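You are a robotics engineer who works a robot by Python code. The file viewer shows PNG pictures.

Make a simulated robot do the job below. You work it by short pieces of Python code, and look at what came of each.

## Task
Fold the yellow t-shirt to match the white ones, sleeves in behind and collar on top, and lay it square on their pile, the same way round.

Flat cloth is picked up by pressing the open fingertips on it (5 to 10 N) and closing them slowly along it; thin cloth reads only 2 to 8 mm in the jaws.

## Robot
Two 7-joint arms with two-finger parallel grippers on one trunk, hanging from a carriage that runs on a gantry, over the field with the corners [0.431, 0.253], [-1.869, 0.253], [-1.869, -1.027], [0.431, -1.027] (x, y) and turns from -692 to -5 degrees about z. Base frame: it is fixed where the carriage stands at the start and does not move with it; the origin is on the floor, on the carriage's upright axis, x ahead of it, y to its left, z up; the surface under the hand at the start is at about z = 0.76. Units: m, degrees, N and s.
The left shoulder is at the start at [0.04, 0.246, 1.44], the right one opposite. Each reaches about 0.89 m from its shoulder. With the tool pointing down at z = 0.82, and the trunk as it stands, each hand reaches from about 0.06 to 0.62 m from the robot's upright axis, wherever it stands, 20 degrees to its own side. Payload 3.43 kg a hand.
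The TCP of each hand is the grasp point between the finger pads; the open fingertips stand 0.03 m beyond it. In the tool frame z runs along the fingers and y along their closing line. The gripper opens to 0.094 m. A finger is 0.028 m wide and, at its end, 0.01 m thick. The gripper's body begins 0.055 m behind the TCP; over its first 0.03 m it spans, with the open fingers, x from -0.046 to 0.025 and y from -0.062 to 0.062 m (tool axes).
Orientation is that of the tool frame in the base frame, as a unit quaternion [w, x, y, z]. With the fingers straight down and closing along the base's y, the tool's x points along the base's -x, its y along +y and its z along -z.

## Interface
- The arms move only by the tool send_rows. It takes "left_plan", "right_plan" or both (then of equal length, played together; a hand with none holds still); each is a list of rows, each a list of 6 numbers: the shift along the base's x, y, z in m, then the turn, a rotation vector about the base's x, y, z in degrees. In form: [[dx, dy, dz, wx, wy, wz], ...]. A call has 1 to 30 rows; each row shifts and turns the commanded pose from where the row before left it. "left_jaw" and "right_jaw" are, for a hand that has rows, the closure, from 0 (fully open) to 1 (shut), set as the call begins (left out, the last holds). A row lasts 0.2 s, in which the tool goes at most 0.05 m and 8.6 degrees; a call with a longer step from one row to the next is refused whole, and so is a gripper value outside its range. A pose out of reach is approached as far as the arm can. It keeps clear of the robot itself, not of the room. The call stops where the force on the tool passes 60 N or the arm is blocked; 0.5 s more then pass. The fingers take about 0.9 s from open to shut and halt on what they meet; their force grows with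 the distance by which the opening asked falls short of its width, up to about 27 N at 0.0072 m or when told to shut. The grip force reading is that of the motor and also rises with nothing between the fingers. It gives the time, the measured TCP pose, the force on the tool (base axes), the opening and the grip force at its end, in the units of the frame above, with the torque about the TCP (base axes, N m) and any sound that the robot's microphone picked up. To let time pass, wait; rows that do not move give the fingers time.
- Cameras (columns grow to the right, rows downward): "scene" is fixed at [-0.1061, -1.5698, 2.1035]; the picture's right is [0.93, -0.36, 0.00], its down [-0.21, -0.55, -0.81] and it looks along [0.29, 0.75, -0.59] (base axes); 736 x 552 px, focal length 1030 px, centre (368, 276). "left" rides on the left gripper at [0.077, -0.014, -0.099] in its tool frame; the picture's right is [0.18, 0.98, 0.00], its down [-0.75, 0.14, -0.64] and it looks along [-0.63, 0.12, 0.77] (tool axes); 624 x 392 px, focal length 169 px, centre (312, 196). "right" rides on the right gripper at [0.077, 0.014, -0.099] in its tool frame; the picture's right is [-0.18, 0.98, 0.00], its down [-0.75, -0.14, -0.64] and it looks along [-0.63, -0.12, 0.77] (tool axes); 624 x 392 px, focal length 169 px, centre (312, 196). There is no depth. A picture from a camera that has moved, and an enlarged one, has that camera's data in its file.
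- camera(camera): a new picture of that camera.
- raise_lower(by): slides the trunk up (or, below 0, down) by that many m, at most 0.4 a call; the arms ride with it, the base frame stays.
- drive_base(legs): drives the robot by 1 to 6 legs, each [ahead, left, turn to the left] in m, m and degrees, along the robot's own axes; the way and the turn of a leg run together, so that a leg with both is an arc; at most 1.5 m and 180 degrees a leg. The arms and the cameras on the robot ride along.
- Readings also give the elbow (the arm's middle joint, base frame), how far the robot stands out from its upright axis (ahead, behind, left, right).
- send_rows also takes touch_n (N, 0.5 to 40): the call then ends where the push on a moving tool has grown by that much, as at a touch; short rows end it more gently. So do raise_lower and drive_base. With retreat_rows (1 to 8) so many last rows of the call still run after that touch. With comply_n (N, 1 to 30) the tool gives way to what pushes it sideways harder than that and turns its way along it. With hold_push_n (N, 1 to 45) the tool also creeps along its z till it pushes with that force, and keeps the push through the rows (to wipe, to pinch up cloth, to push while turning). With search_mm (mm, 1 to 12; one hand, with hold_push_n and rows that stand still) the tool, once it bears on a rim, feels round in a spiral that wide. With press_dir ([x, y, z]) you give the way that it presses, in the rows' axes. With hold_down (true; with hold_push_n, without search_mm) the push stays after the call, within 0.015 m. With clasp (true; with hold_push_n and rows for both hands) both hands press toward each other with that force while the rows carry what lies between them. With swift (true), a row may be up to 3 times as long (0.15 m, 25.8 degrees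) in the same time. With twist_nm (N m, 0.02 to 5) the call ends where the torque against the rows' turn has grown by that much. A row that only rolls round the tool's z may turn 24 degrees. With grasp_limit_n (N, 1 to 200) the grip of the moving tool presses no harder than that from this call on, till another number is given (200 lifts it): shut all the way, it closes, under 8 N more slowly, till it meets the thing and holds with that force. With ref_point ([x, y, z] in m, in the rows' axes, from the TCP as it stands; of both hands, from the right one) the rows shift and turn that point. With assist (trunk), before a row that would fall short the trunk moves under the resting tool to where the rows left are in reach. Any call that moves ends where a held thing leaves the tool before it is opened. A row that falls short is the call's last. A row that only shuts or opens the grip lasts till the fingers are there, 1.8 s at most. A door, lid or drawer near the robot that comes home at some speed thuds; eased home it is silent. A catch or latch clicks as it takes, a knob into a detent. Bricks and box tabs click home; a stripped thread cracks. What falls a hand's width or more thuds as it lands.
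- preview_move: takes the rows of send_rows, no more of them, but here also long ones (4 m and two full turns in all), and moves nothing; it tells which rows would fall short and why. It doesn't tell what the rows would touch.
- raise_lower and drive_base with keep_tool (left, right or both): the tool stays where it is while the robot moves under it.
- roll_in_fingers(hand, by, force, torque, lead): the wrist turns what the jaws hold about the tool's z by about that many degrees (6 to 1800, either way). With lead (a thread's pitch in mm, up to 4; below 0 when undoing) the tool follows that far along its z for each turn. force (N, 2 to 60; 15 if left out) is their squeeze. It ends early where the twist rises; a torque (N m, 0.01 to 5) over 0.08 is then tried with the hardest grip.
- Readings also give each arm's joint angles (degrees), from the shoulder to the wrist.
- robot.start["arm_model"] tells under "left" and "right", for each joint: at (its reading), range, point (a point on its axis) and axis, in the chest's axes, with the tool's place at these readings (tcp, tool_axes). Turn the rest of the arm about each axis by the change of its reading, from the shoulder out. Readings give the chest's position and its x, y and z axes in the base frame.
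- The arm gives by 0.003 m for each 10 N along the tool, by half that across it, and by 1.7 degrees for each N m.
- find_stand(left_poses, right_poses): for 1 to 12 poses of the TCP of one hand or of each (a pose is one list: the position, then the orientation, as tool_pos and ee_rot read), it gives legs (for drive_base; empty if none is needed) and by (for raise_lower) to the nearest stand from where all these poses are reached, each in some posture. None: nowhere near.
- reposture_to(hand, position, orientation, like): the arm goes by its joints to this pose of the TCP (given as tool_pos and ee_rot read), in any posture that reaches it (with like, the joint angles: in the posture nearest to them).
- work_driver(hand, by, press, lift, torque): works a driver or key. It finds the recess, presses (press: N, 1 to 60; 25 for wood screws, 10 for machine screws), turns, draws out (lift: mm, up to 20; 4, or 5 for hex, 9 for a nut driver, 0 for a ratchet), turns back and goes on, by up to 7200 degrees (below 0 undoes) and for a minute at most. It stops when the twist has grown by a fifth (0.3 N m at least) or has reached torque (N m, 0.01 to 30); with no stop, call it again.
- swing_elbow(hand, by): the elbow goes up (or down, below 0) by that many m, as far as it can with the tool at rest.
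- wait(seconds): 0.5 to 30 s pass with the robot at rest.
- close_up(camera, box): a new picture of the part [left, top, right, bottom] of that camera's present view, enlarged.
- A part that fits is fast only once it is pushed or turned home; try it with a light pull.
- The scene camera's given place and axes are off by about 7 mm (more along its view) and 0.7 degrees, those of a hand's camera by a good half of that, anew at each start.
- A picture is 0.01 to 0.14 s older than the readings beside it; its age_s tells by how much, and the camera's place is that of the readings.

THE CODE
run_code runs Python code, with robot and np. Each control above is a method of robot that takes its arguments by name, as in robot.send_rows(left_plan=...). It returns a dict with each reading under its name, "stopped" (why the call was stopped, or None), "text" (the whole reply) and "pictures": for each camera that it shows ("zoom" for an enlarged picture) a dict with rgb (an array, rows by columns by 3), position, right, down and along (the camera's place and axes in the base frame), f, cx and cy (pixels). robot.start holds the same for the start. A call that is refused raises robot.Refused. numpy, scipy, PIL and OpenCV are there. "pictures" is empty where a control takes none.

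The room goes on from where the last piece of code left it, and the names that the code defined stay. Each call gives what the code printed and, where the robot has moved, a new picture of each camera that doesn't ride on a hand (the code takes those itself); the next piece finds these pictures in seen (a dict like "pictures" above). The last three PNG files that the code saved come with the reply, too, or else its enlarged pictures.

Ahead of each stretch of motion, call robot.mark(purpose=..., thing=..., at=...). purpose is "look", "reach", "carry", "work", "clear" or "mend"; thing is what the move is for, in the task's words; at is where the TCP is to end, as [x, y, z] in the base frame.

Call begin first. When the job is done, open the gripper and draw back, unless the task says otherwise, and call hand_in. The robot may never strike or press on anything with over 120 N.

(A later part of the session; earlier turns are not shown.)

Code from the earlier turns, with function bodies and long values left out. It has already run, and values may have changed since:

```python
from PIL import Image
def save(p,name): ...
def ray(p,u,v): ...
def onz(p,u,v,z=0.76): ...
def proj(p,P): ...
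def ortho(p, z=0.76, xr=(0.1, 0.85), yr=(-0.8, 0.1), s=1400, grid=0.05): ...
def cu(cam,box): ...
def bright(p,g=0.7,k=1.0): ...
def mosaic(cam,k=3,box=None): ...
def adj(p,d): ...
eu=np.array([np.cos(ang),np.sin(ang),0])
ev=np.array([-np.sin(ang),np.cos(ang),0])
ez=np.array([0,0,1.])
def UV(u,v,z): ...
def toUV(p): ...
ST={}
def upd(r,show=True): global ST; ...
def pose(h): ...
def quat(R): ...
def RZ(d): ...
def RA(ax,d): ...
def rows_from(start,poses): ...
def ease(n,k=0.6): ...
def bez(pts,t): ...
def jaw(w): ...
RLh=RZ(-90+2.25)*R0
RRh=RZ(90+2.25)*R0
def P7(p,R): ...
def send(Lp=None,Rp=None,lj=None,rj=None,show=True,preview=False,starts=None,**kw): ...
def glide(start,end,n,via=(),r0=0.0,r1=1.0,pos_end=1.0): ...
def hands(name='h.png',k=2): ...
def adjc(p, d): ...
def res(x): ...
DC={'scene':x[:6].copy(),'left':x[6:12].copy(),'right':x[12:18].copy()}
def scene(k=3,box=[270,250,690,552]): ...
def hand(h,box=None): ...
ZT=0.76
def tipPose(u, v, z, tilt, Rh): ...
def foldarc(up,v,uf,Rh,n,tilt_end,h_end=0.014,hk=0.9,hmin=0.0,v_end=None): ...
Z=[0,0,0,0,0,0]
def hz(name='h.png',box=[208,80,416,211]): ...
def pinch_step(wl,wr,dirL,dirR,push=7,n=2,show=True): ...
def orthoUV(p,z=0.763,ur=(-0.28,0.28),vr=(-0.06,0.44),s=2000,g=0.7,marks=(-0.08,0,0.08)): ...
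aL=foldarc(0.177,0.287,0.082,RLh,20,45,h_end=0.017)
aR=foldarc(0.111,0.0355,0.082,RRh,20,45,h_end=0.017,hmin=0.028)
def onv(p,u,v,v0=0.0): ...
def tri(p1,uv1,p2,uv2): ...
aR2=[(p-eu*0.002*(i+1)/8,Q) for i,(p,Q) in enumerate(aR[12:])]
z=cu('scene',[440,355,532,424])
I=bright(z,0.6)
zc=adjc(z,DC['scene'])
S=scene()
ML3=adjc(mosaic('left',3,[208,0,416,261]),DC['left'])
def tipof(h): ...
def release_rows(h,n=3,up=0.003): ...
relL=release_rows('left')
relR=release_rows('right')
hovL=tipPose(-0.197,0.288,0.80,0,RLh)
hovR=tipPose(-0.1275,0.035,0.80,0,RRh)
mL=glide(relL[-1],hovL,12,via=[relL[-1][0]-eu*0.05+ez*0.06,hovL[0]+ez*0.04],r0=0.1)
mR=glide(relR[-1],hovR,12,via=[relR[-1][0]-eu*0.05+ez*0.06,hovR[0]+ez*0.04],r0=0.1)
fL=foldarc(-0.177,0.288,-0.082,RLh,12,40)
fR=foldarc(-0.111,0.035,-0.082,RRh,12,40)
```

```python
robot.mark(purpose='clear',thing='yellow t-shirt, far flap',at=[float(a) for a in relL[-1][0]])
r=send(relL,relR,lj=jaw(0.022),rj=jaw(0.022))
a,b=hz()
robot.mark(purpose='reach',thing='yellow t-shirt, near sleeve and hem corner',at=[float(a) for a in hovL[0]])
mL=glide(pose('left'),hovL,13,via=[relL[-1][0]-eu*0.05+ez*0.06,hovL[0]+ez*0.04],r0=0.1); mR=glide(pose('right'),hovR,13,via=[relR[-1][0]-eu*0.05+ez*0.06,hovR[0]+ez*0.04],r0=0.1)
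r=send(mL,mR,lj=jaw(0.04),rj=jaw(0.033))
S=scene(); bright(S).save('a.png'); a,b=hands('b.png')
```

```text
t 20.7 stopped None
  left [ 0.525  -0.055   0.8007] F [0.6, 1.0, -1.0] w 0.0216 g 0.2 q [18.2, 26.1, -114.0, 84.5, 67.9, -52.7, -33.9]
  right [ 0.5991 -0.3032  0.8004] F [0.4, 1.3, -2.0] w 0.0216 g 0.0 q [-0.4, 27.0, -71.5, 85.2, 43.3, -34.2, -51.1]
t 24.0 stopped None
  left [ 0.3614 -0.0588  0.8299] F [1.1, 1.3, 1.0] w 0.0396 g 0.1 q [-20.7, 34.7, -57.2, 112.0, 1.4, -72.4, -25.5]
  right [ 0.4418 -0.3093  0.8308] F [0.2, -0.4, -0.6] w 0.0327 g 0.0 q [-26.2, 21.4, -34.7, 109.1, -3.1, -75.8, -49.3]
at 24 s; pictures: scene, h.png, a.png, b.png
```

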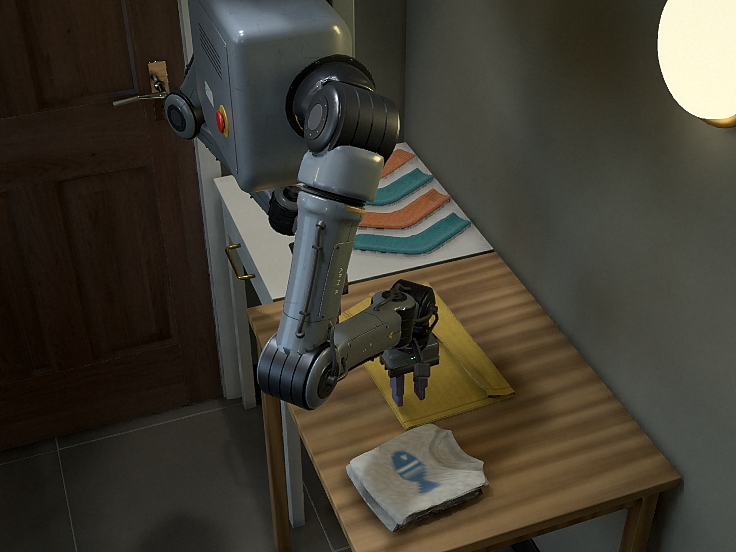

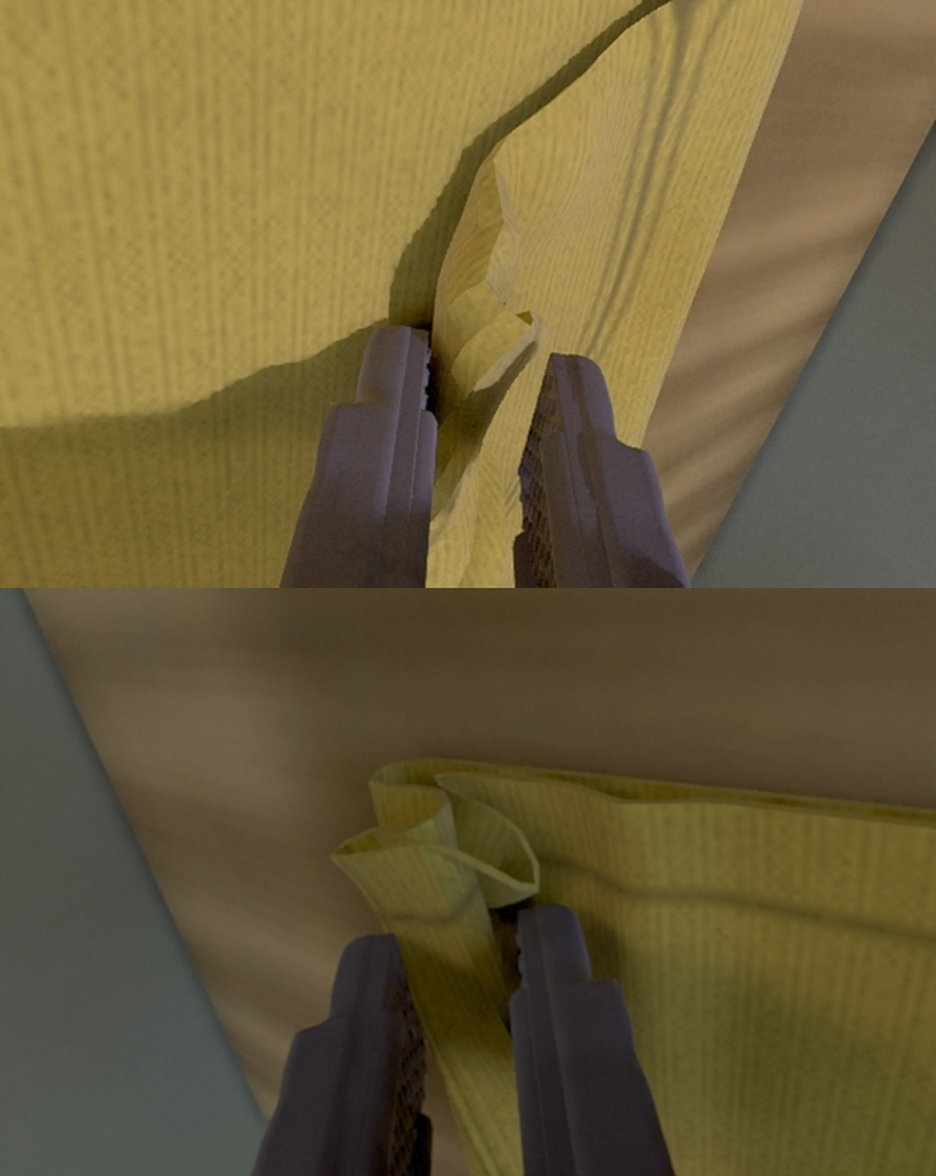

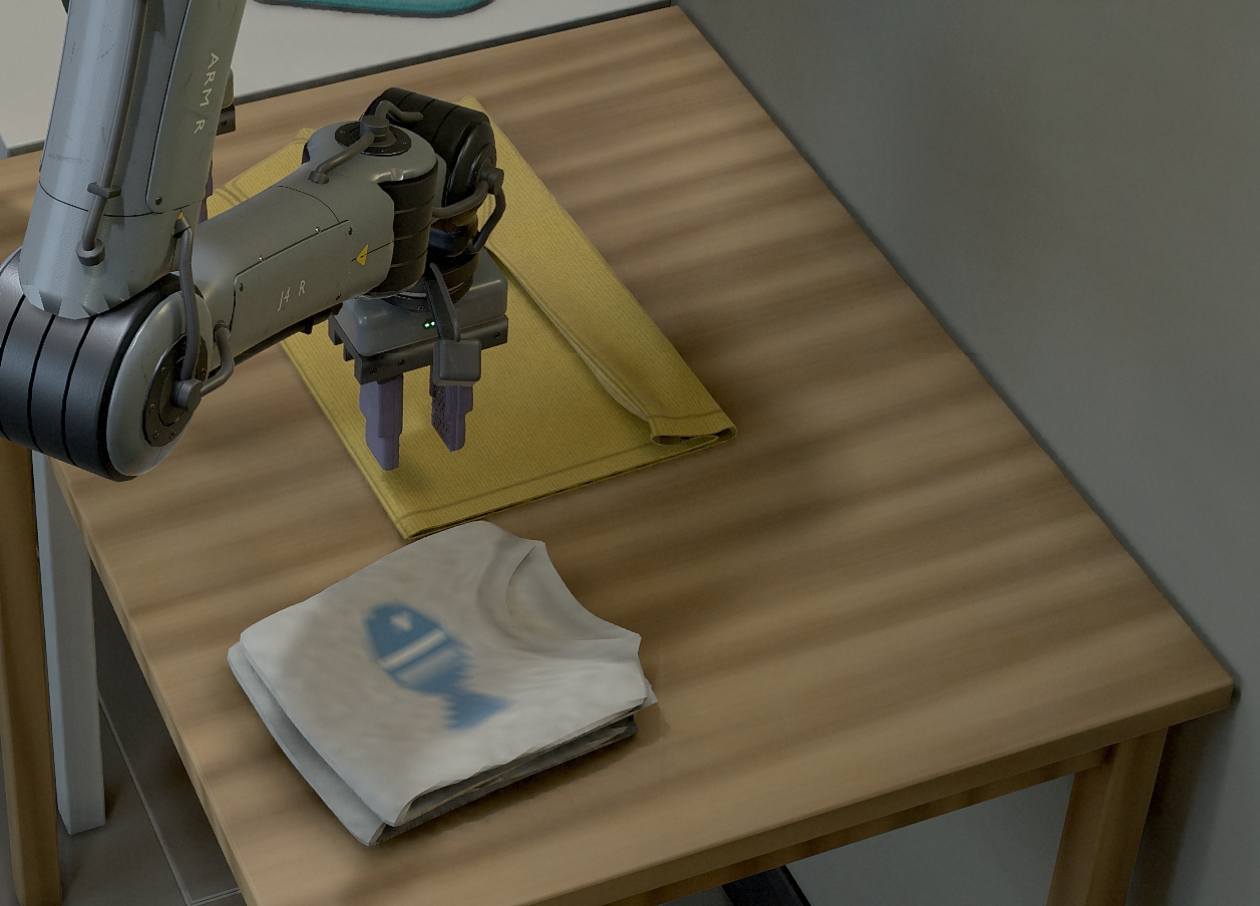

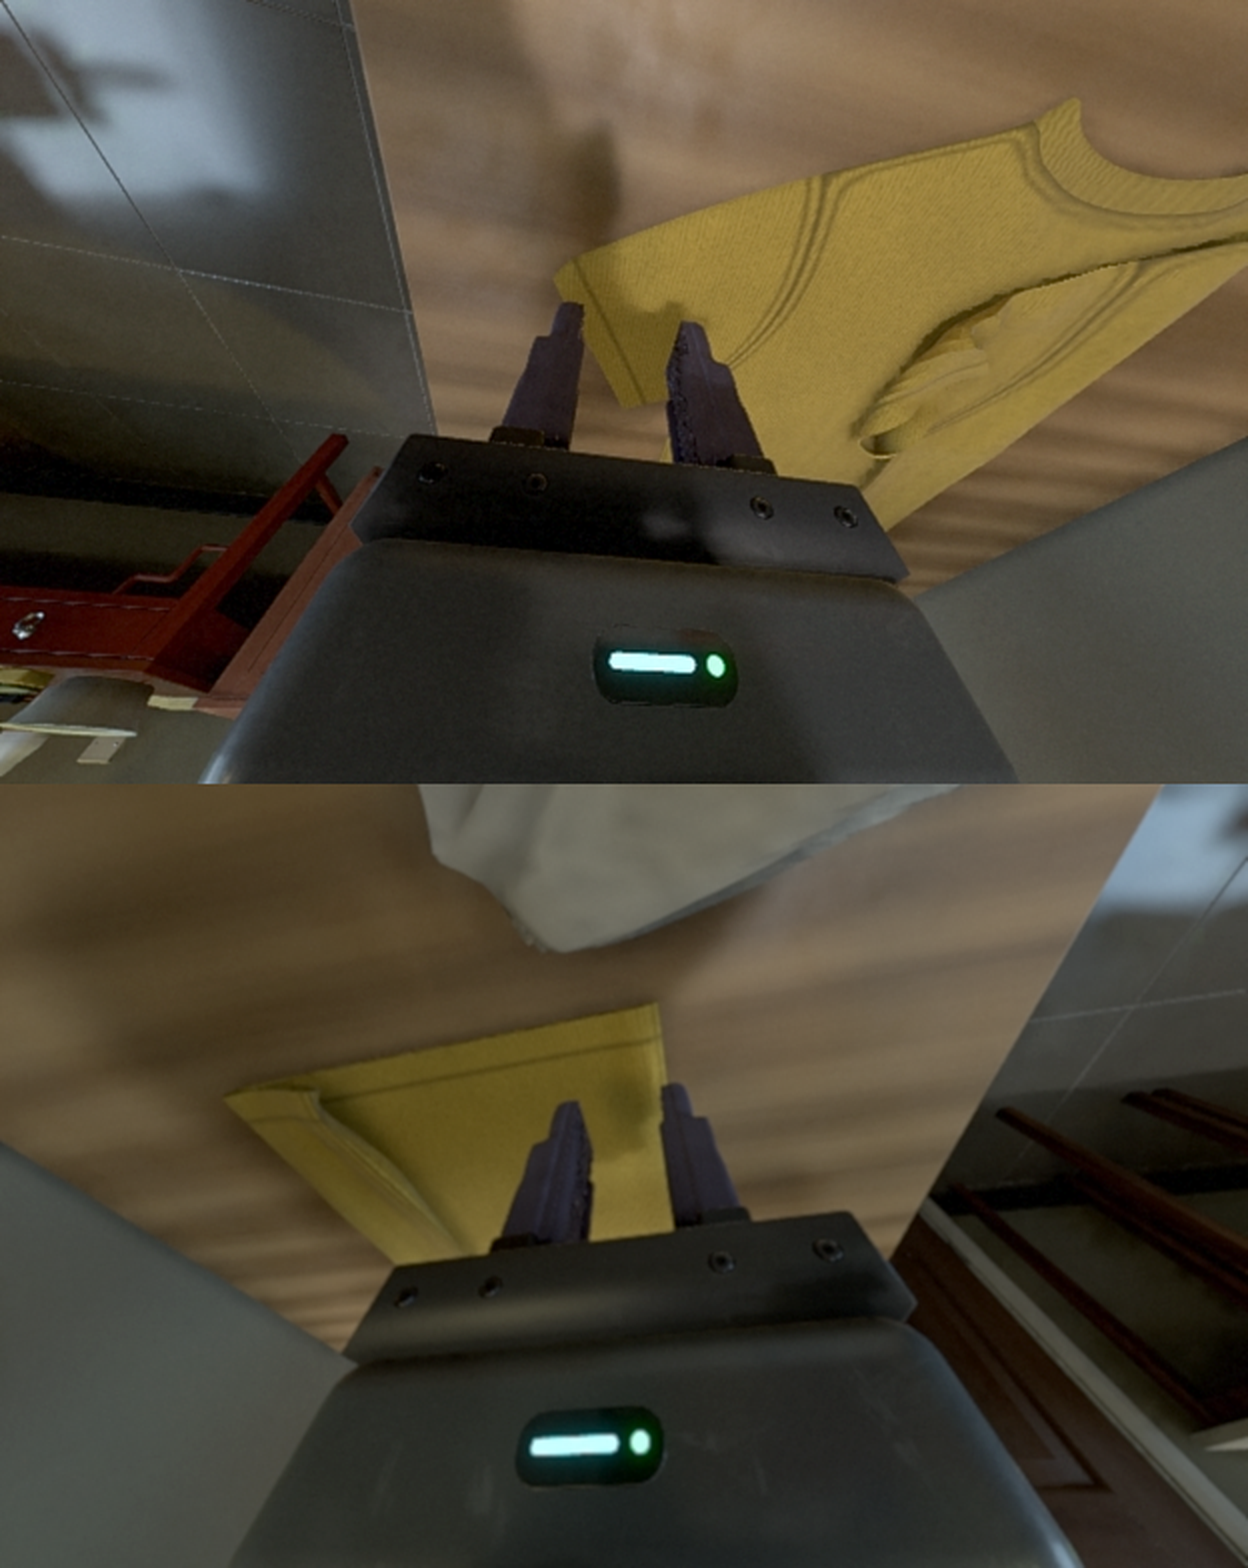

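```python
ML3=adjc(mosaic('left',3,[208,0,624,261]),DC['left']); MR3=adjc(mosaic('right',3,[90,60,420,261]),DC['right'])
A=orthoUV(ML3,0.763,ur=(-0.26,0.12),vr=(0.15,0.42),s=2500); B=orthoUV(MR3,0.763,ur=(-0.26,0.12),vr=(-0.03,0.15),s=2500)
I=Image.new('RGB',(A.size[0],A.size[1]+B.size[1])); I.paste(A,(0,0)); I.paste(B,(0,A.size[1])); I.save('a.png')
z=cu('left',[410,125,570,255]); I=bright(z,0.8); I.resize((1248,784),Image.LANCZOS).save('b.png')
z=cu('scene',[440,345,532,414]); I=bright(z,0.6); I.resize((1104,828),Image.LANCZOS).save('c.png')
```

```text
at 24 s; pictures: a.png, b.png, c.png
```

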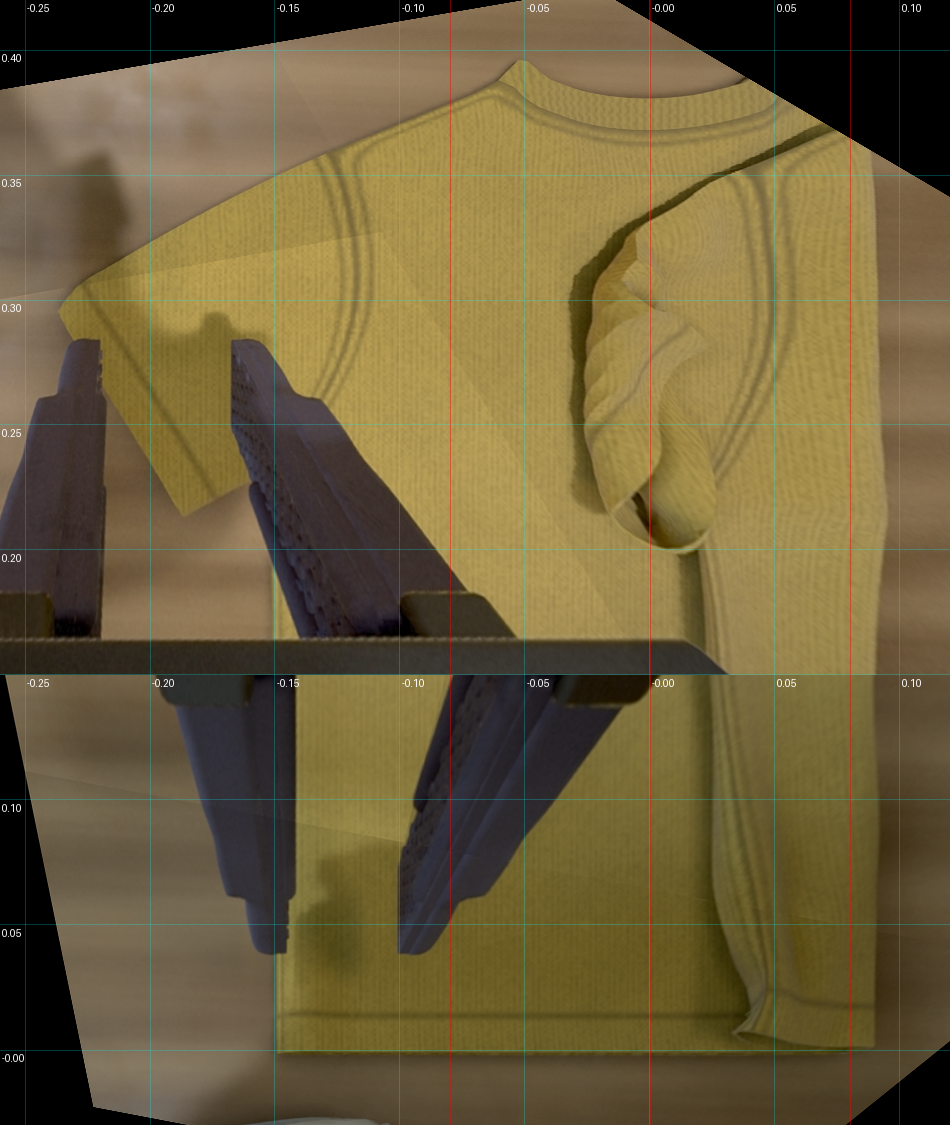

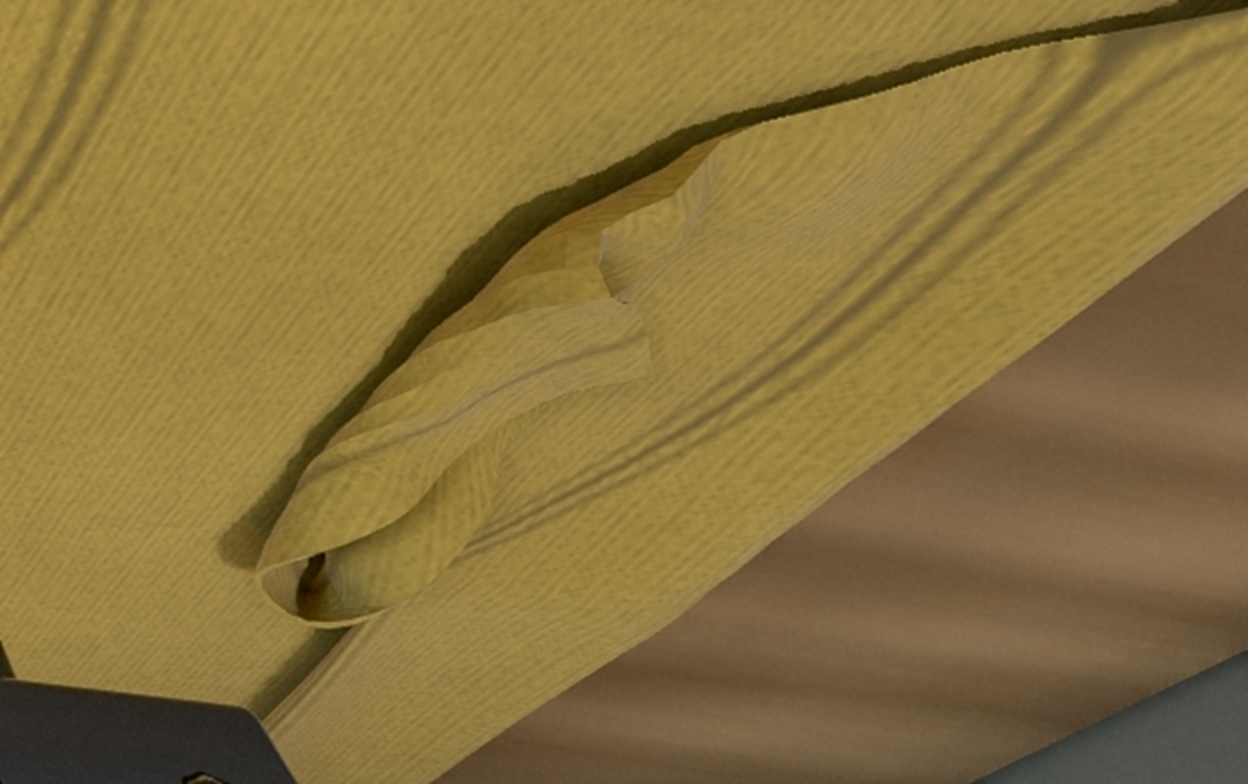

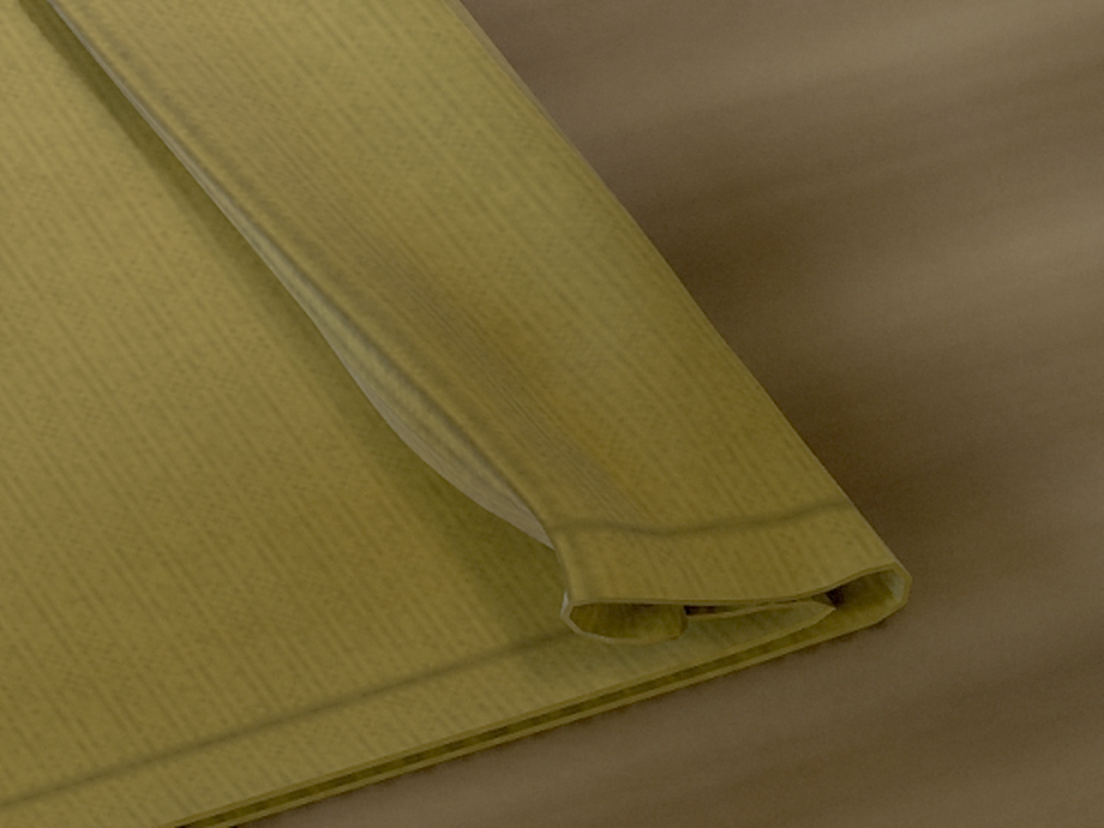

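```python
def tipPose2(u,v,z,tilt,yaw,Rh):
    Q=RZ(yaw)*RA(ev,tilt)*Rh
    return UV(u,v,z)-Q.apply([0,0,0.03]),Q
def foldarc2(up,v,uf,Rh,n,tilt_end,y0,y1,h_end=0.017,hk=0.9,hmin=0.0):
    sg=np.sign(up); r=abs(up-uf); out=[]
    for t in ease(n,0.5):
        th=np.pi*t
        u=uf+sg*r*np.cos(th)*(1-0.12*np.sin(th))
        z=ZT+0.002+max(r*hk,hmin)*np.sin(th)+(h_end-0.002)*t**2
        s=np.clip((t-0.15)/0.8,0,1)
        out.append(tipPose2(u,v,z,-sg*tilt_end*s,y0+(y1-y0)*t,Rh))
    return out
gl=tipPose2(-0.206,0.2824,0.769,0,31.4,RLh); gr=tipPose(-0.1275,0.033,0.769,0,RRh)
dL_=glide(pose('left'),gl,5); dR_=glide(pose('right'),gr,5)
fL=foldarc2(-0.1955,0.289,-0.082,RLh,22,42,31.4,-25,h_end=0.026); fR=foldarc2(-0.113,0.033,-0.081,RRh,22,45,0,0,hmin=0.03)
r=send(dL_+fL,dR_+fR,preview=True)
print(np.abs(np.array(rows_from(pose('left'),dL_))).max(0))
```

```text
every row is in reach
[0.0021 0.0018 0.0082 0.0128 0.0238 7.3403]
at 24 s; pictures: scene
```

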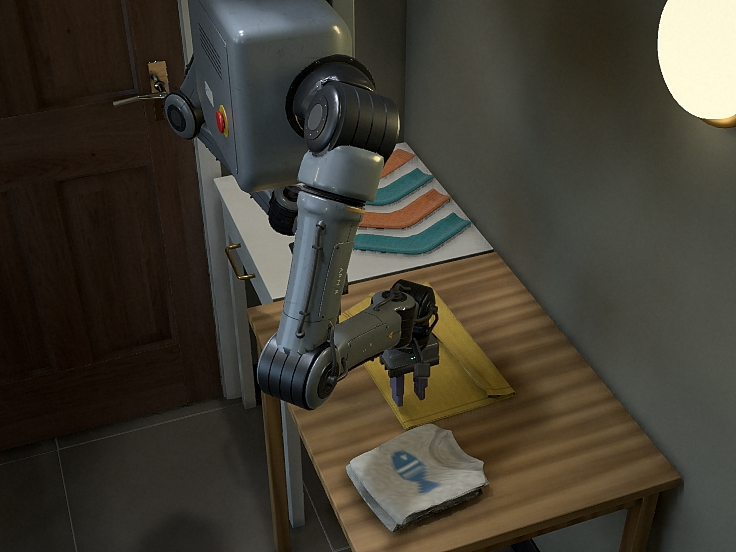

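```python
robot.mark(purpose='reach',thing='yellow t-shirt, near sleeve and hem corner',at=[float(a) for a in gl[0]-ez*0.006])
r=send(dL_,dR_,lj=jaw(0.032))
r=upd(robot.send_rows(left_plan=[Z]*5,right_plan=[Z]*5,hold_push_n=7))
a,b=hz()
```

```text
t 25.3 stopped None
  left [ 0.3541 -0.0666  0.7994] F [0.3, 1.5, 2.9] w 0.0315 g 0.0 q [-25.8, 27.9, -53.3, 105.3, 13.9, -67.8, -11.0]
  right [ 0.4414 -0.3127  0.7983] F [0.0, 1.6, 1.6] w 0.0327 g 0.1 q [-24.9, 20.0, -34.2, 102.6, -4.1, -71.3, -49.4]
t 26.7 stopped None
  left [ 0.3539 -0.0667  0.7952] F [0.2, 2.1, 3.6] w 0.0315 g 0.1 q [-25.6, 27.6, -53.3, 104.4, 13.7, -67.2, -11.0]
  right [ 0.4419 -0.3121  0.7926] F [0.2, 1.2, 4.8] w 0.0327 g 0.1 q [-24.4, 19.9, -34.6, 101.4, -3.9, -70.4, -49.3]
at 27 s; pictures: scene, h.png
```

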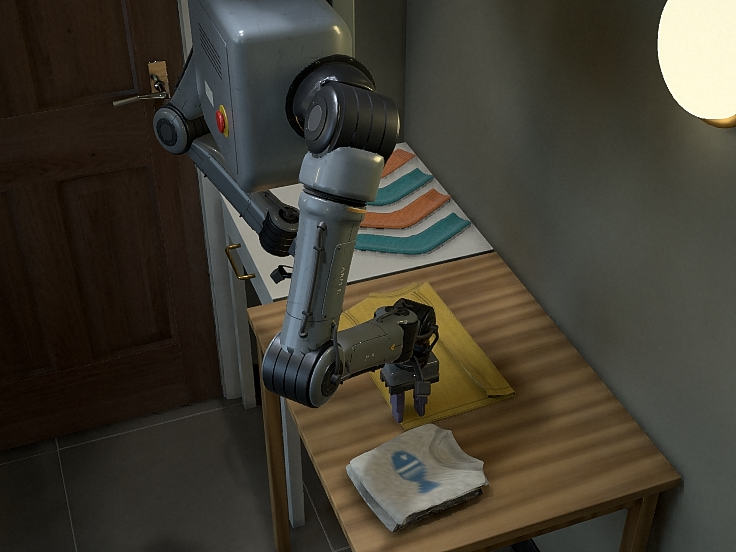

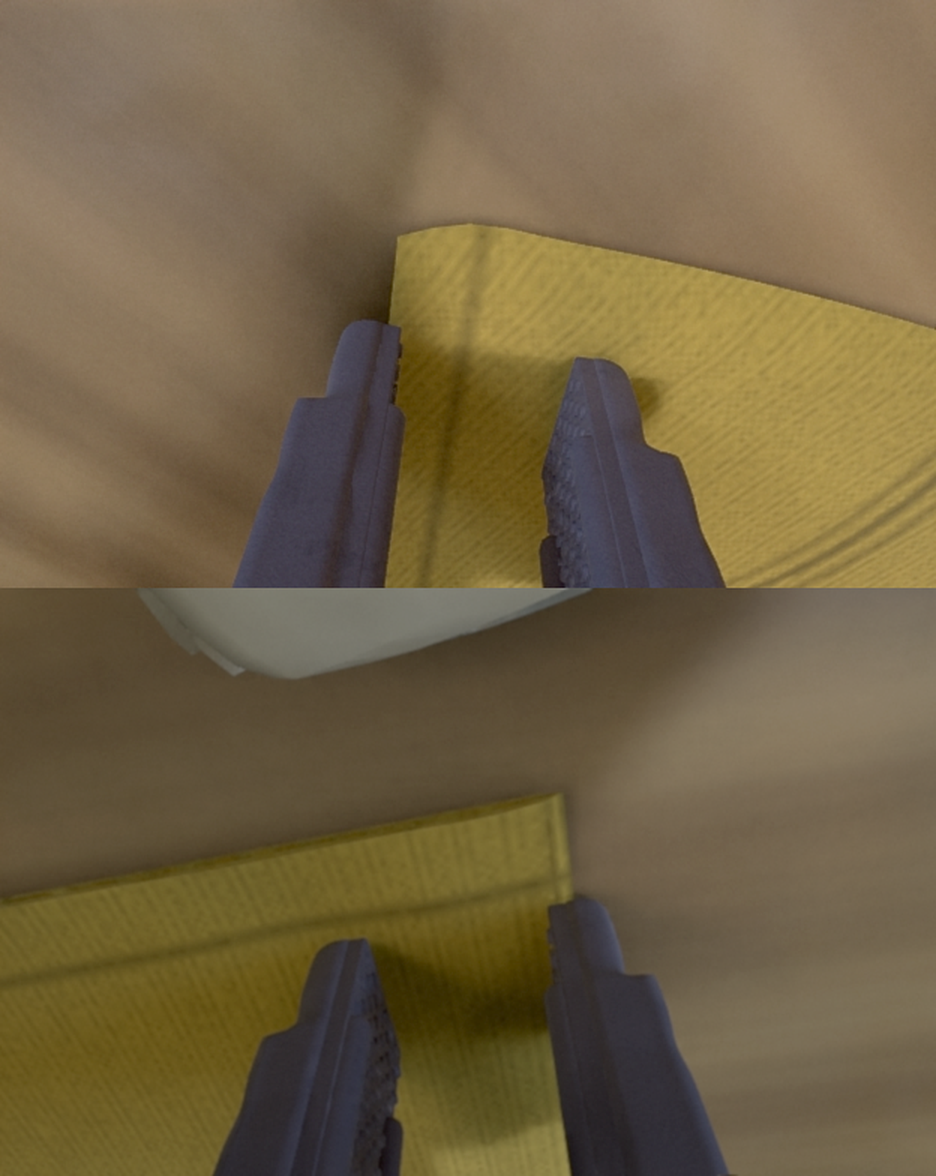

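```python
nL=RZ(31.4).apply(eu)
r=upd(robot.send_rows(left_plan=[[float(c) for c in nL*0.0015-ez*0.002]+[0,0,0],Z,Z,Z],hold_push_n=9))
robot.mark(purpose='work',thing='yellow t-shirt: pinch up near sleeve and hem corner',at=[float(a) for a in UV(-0.1945,0.289,0.792)])
if ST['left_tool_pos'][2]<0.7932:
    r=pinch_step(0.024,0.025,nL*1.5,eu*1.5,push=8)
    r=pinch_step(0.015,0.016,nL*1.3,eu*1.3,push=8)
a,b=hz()
```

```text
t 27.8 stopped None
  left [ 0.3555 -0.0658  0.7925] F [-0.2, 2.4, 10.2] w 0.0315 g 0.2 q [-25.7, 27.3, -52.6, 103.8, 13.0, -66.9, -10.9]
  right [ 0.4419 -0.312   0.7926] F [0.3, 0.5, 4.9] w 0.0327 g 0.0 q [-24.4, 19.9, -34.6, 101.4, -3.9, -70.3, -49.3]
t 29.1 stopped None
  left [ 0.3604 -0.0629  0.7927] F [0.4, 0.9, 6.1] w 0.0246 g 0.2 q [-25.7, 27.4, -51.9, 104.0, 12.4, -66.9, -10.9]
  right [ 0.4474 -0.3116  0.7923] F [-3.3, 0.1, 7.1] w 0.0252 g 0.1 q [-23.8, 19.7, -34.6, 101.0, -4.0, -70.3, -49.4]
t 30.0 stopped None
  left [ 0.3646 -0.0601  0.7926] F [-2.5, -0.3, 9.5] w 0.0147 g 0.9 q [-26.3, 27.1, -49.9, 104.1, 10.4, -66.8, -10.9]
  right [ 0.4527 -0.3113  0.7922] F [-3.9, 0.6, 8.0] w 0.015 g 0.1 q [-23.5, 18.7, -33.3, 100.5, -5.3, -70.6, -49.7]
at 30 s; pictures: scene, h.png
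```

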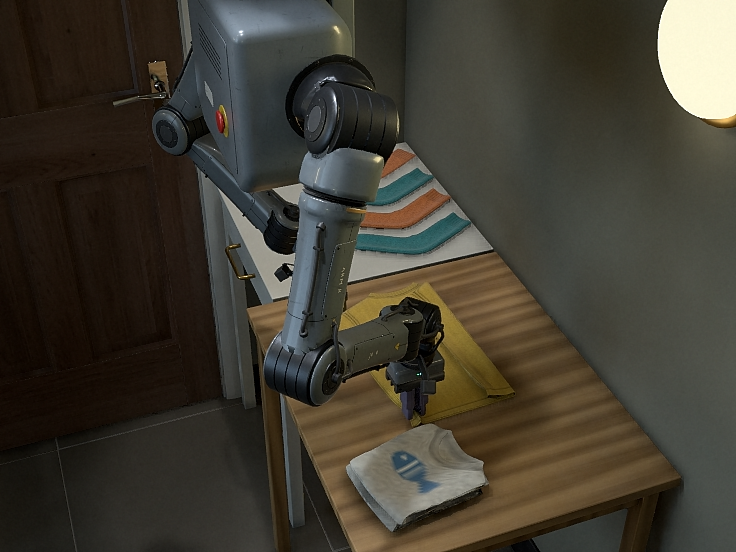

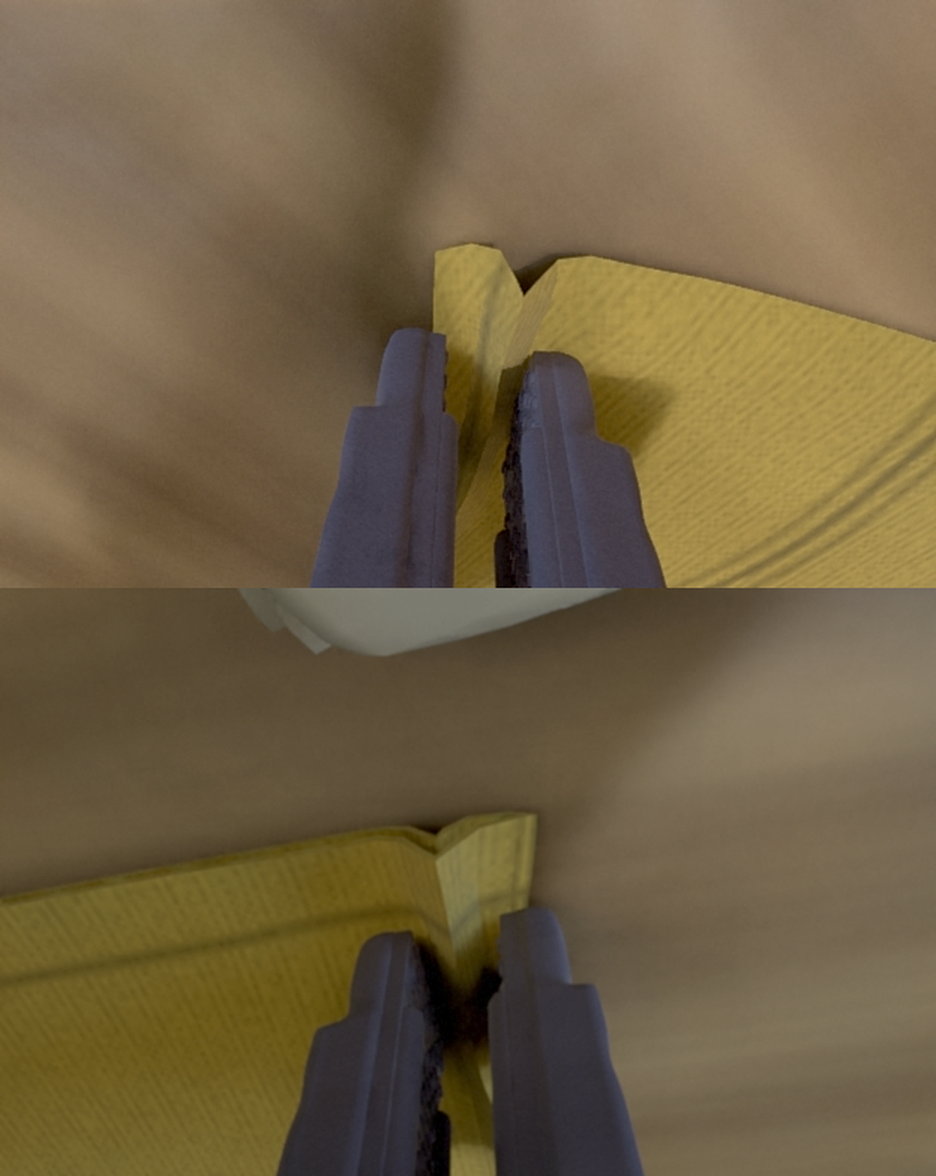

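```python
r=pinch_step(0.0,0.0,nL*0.9,eu*0.9,push=8,n=3)
a,b=hz()
print(tipof('left'),tipof('right'))
S=scene(); orthoUV(S,0.767).save('a.png')
```

```text
t 31.1 stopped None
  left [ 0.3687 -0.0576  0.7927] F [-2.6, -0.1, 6.1] w 0.0042 g 27.2 q [-26.6, 26.8, -48.4, 104.2, 9.0, -66.9, -10.9]
  right [ 0.4574 -0.3106  0.7923] F [-3.7, -0.2, 8.8] w 0.0048 g 13.2 q [-23.1, 18.4, -33.0, 100.2, -5.6, -70.6, -49.7]
[-0.1907  0.2897  0.7627] [-0.1118  0.0337  0.7623]
at 31 s; pictures: scene, h.png, a.png
```

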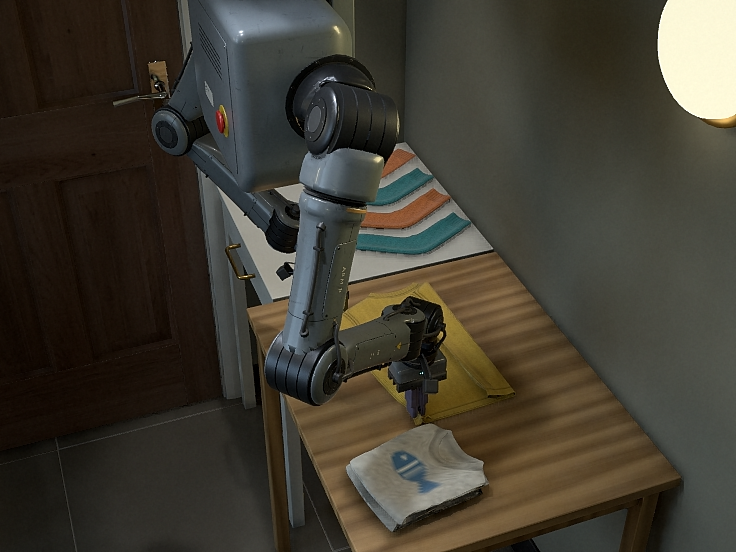

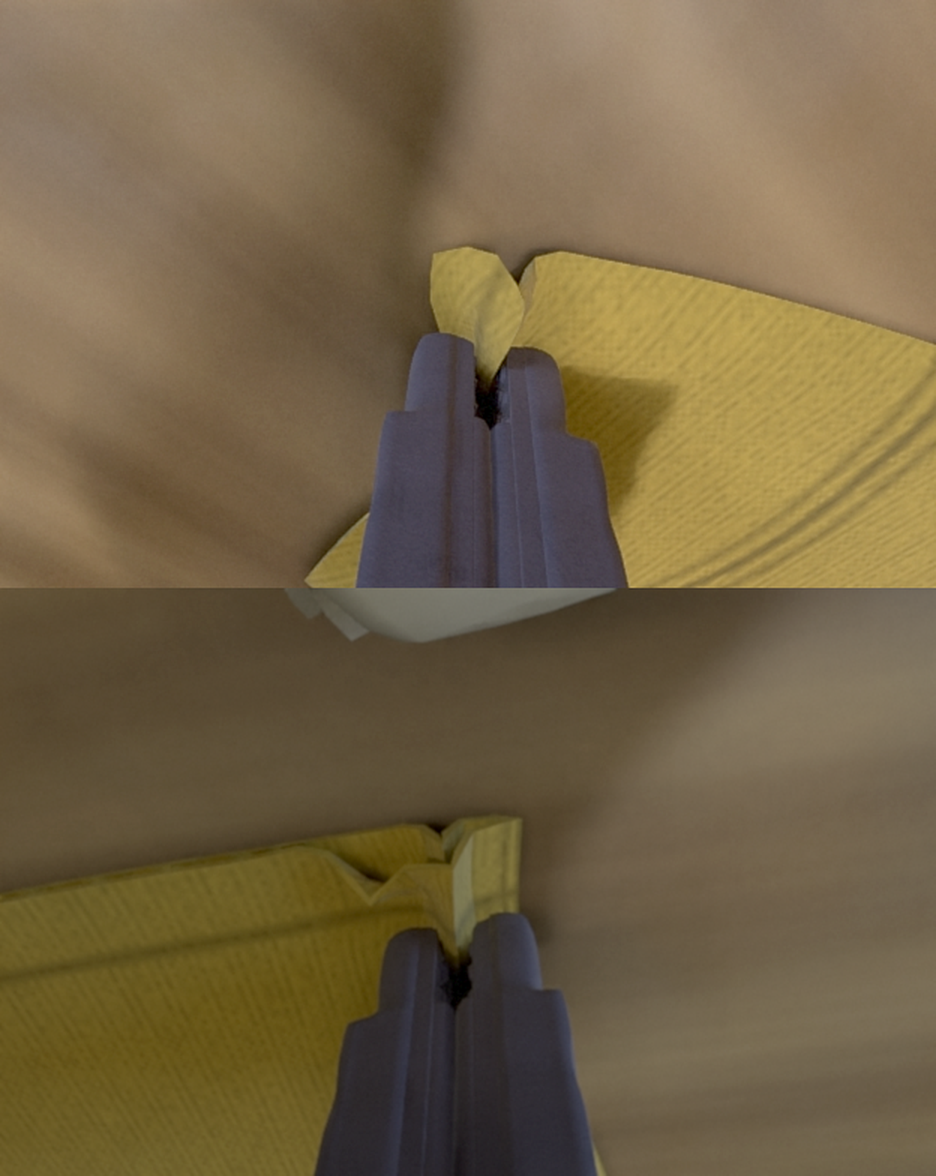

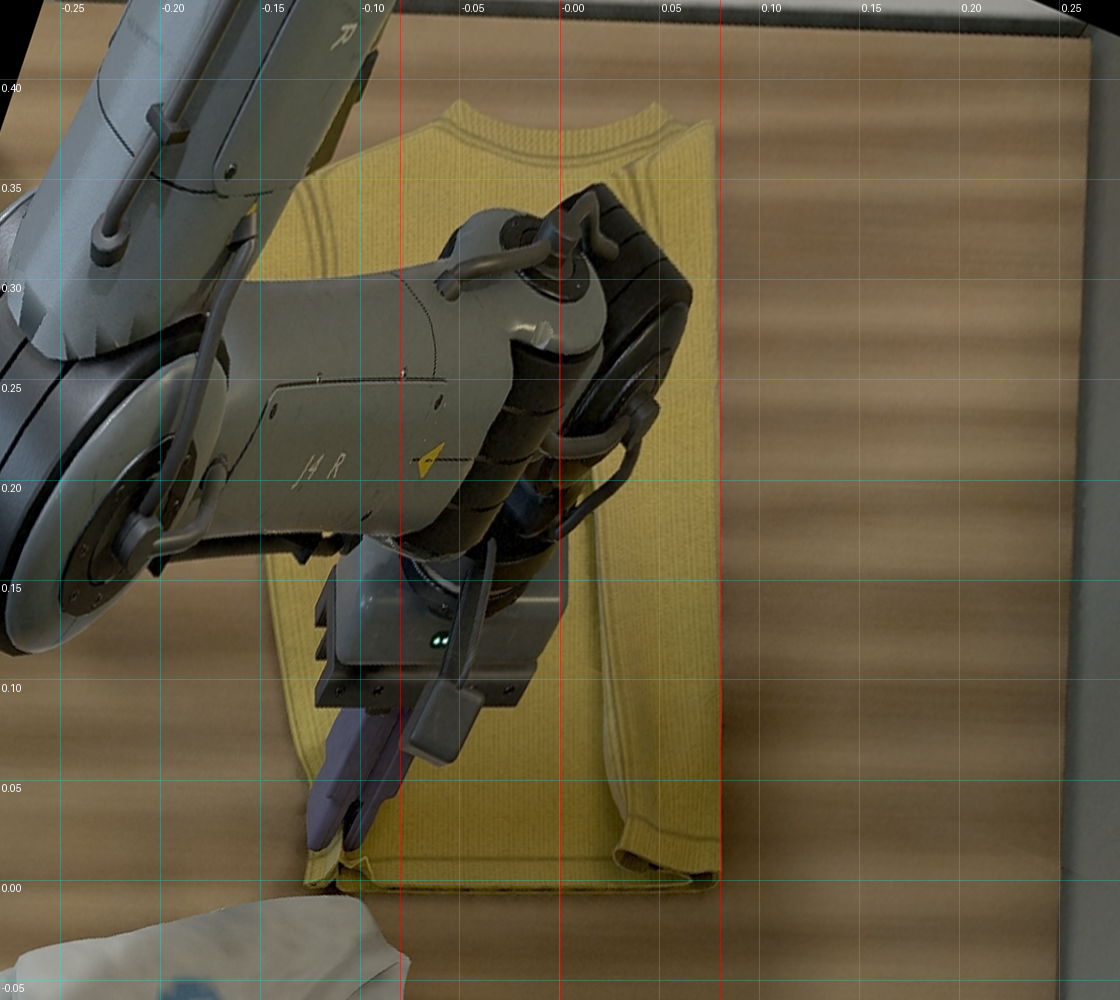

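```python
fL=foldarc2(-0.1915,0.2895,-0.0825,RLh,22,42,31.4,-25,h_end=0.026); fR=foldarc2(-0.112,0.0337,-0.0815,RRh,22,45,0,0,hmin=0.03)
robot.mark(purpose='work',thing='yellow t-shirt: fold near side and sleeve in',at=[float(a) for a in fL[-1][0]])
r=send(fL,fR)
a,b=hands()
S=scene(); bright(S).save('a.png'); orthoUV(S,0.767).save('b.png')
```

```text
t 36.1 stopped None
  left [ 0.6039 -0.0564  0.8057] F [-1.2, 1.6, 3.2] w 0.0039 g 27.0 q [19.5, -7.7, -14.4, 42.4, -23.0, -105.9, -70.9]
  right [ 0.54   -0.3079  0.7949] F [1.0, 2.4, 0.8] w 0.0039 g 26.6 q [7.0, -8.9, -2.7, 56.0, -14.9, -109.4, -68.8]
at 36 s; pictures: scene, h.png, a.png, b.png
```

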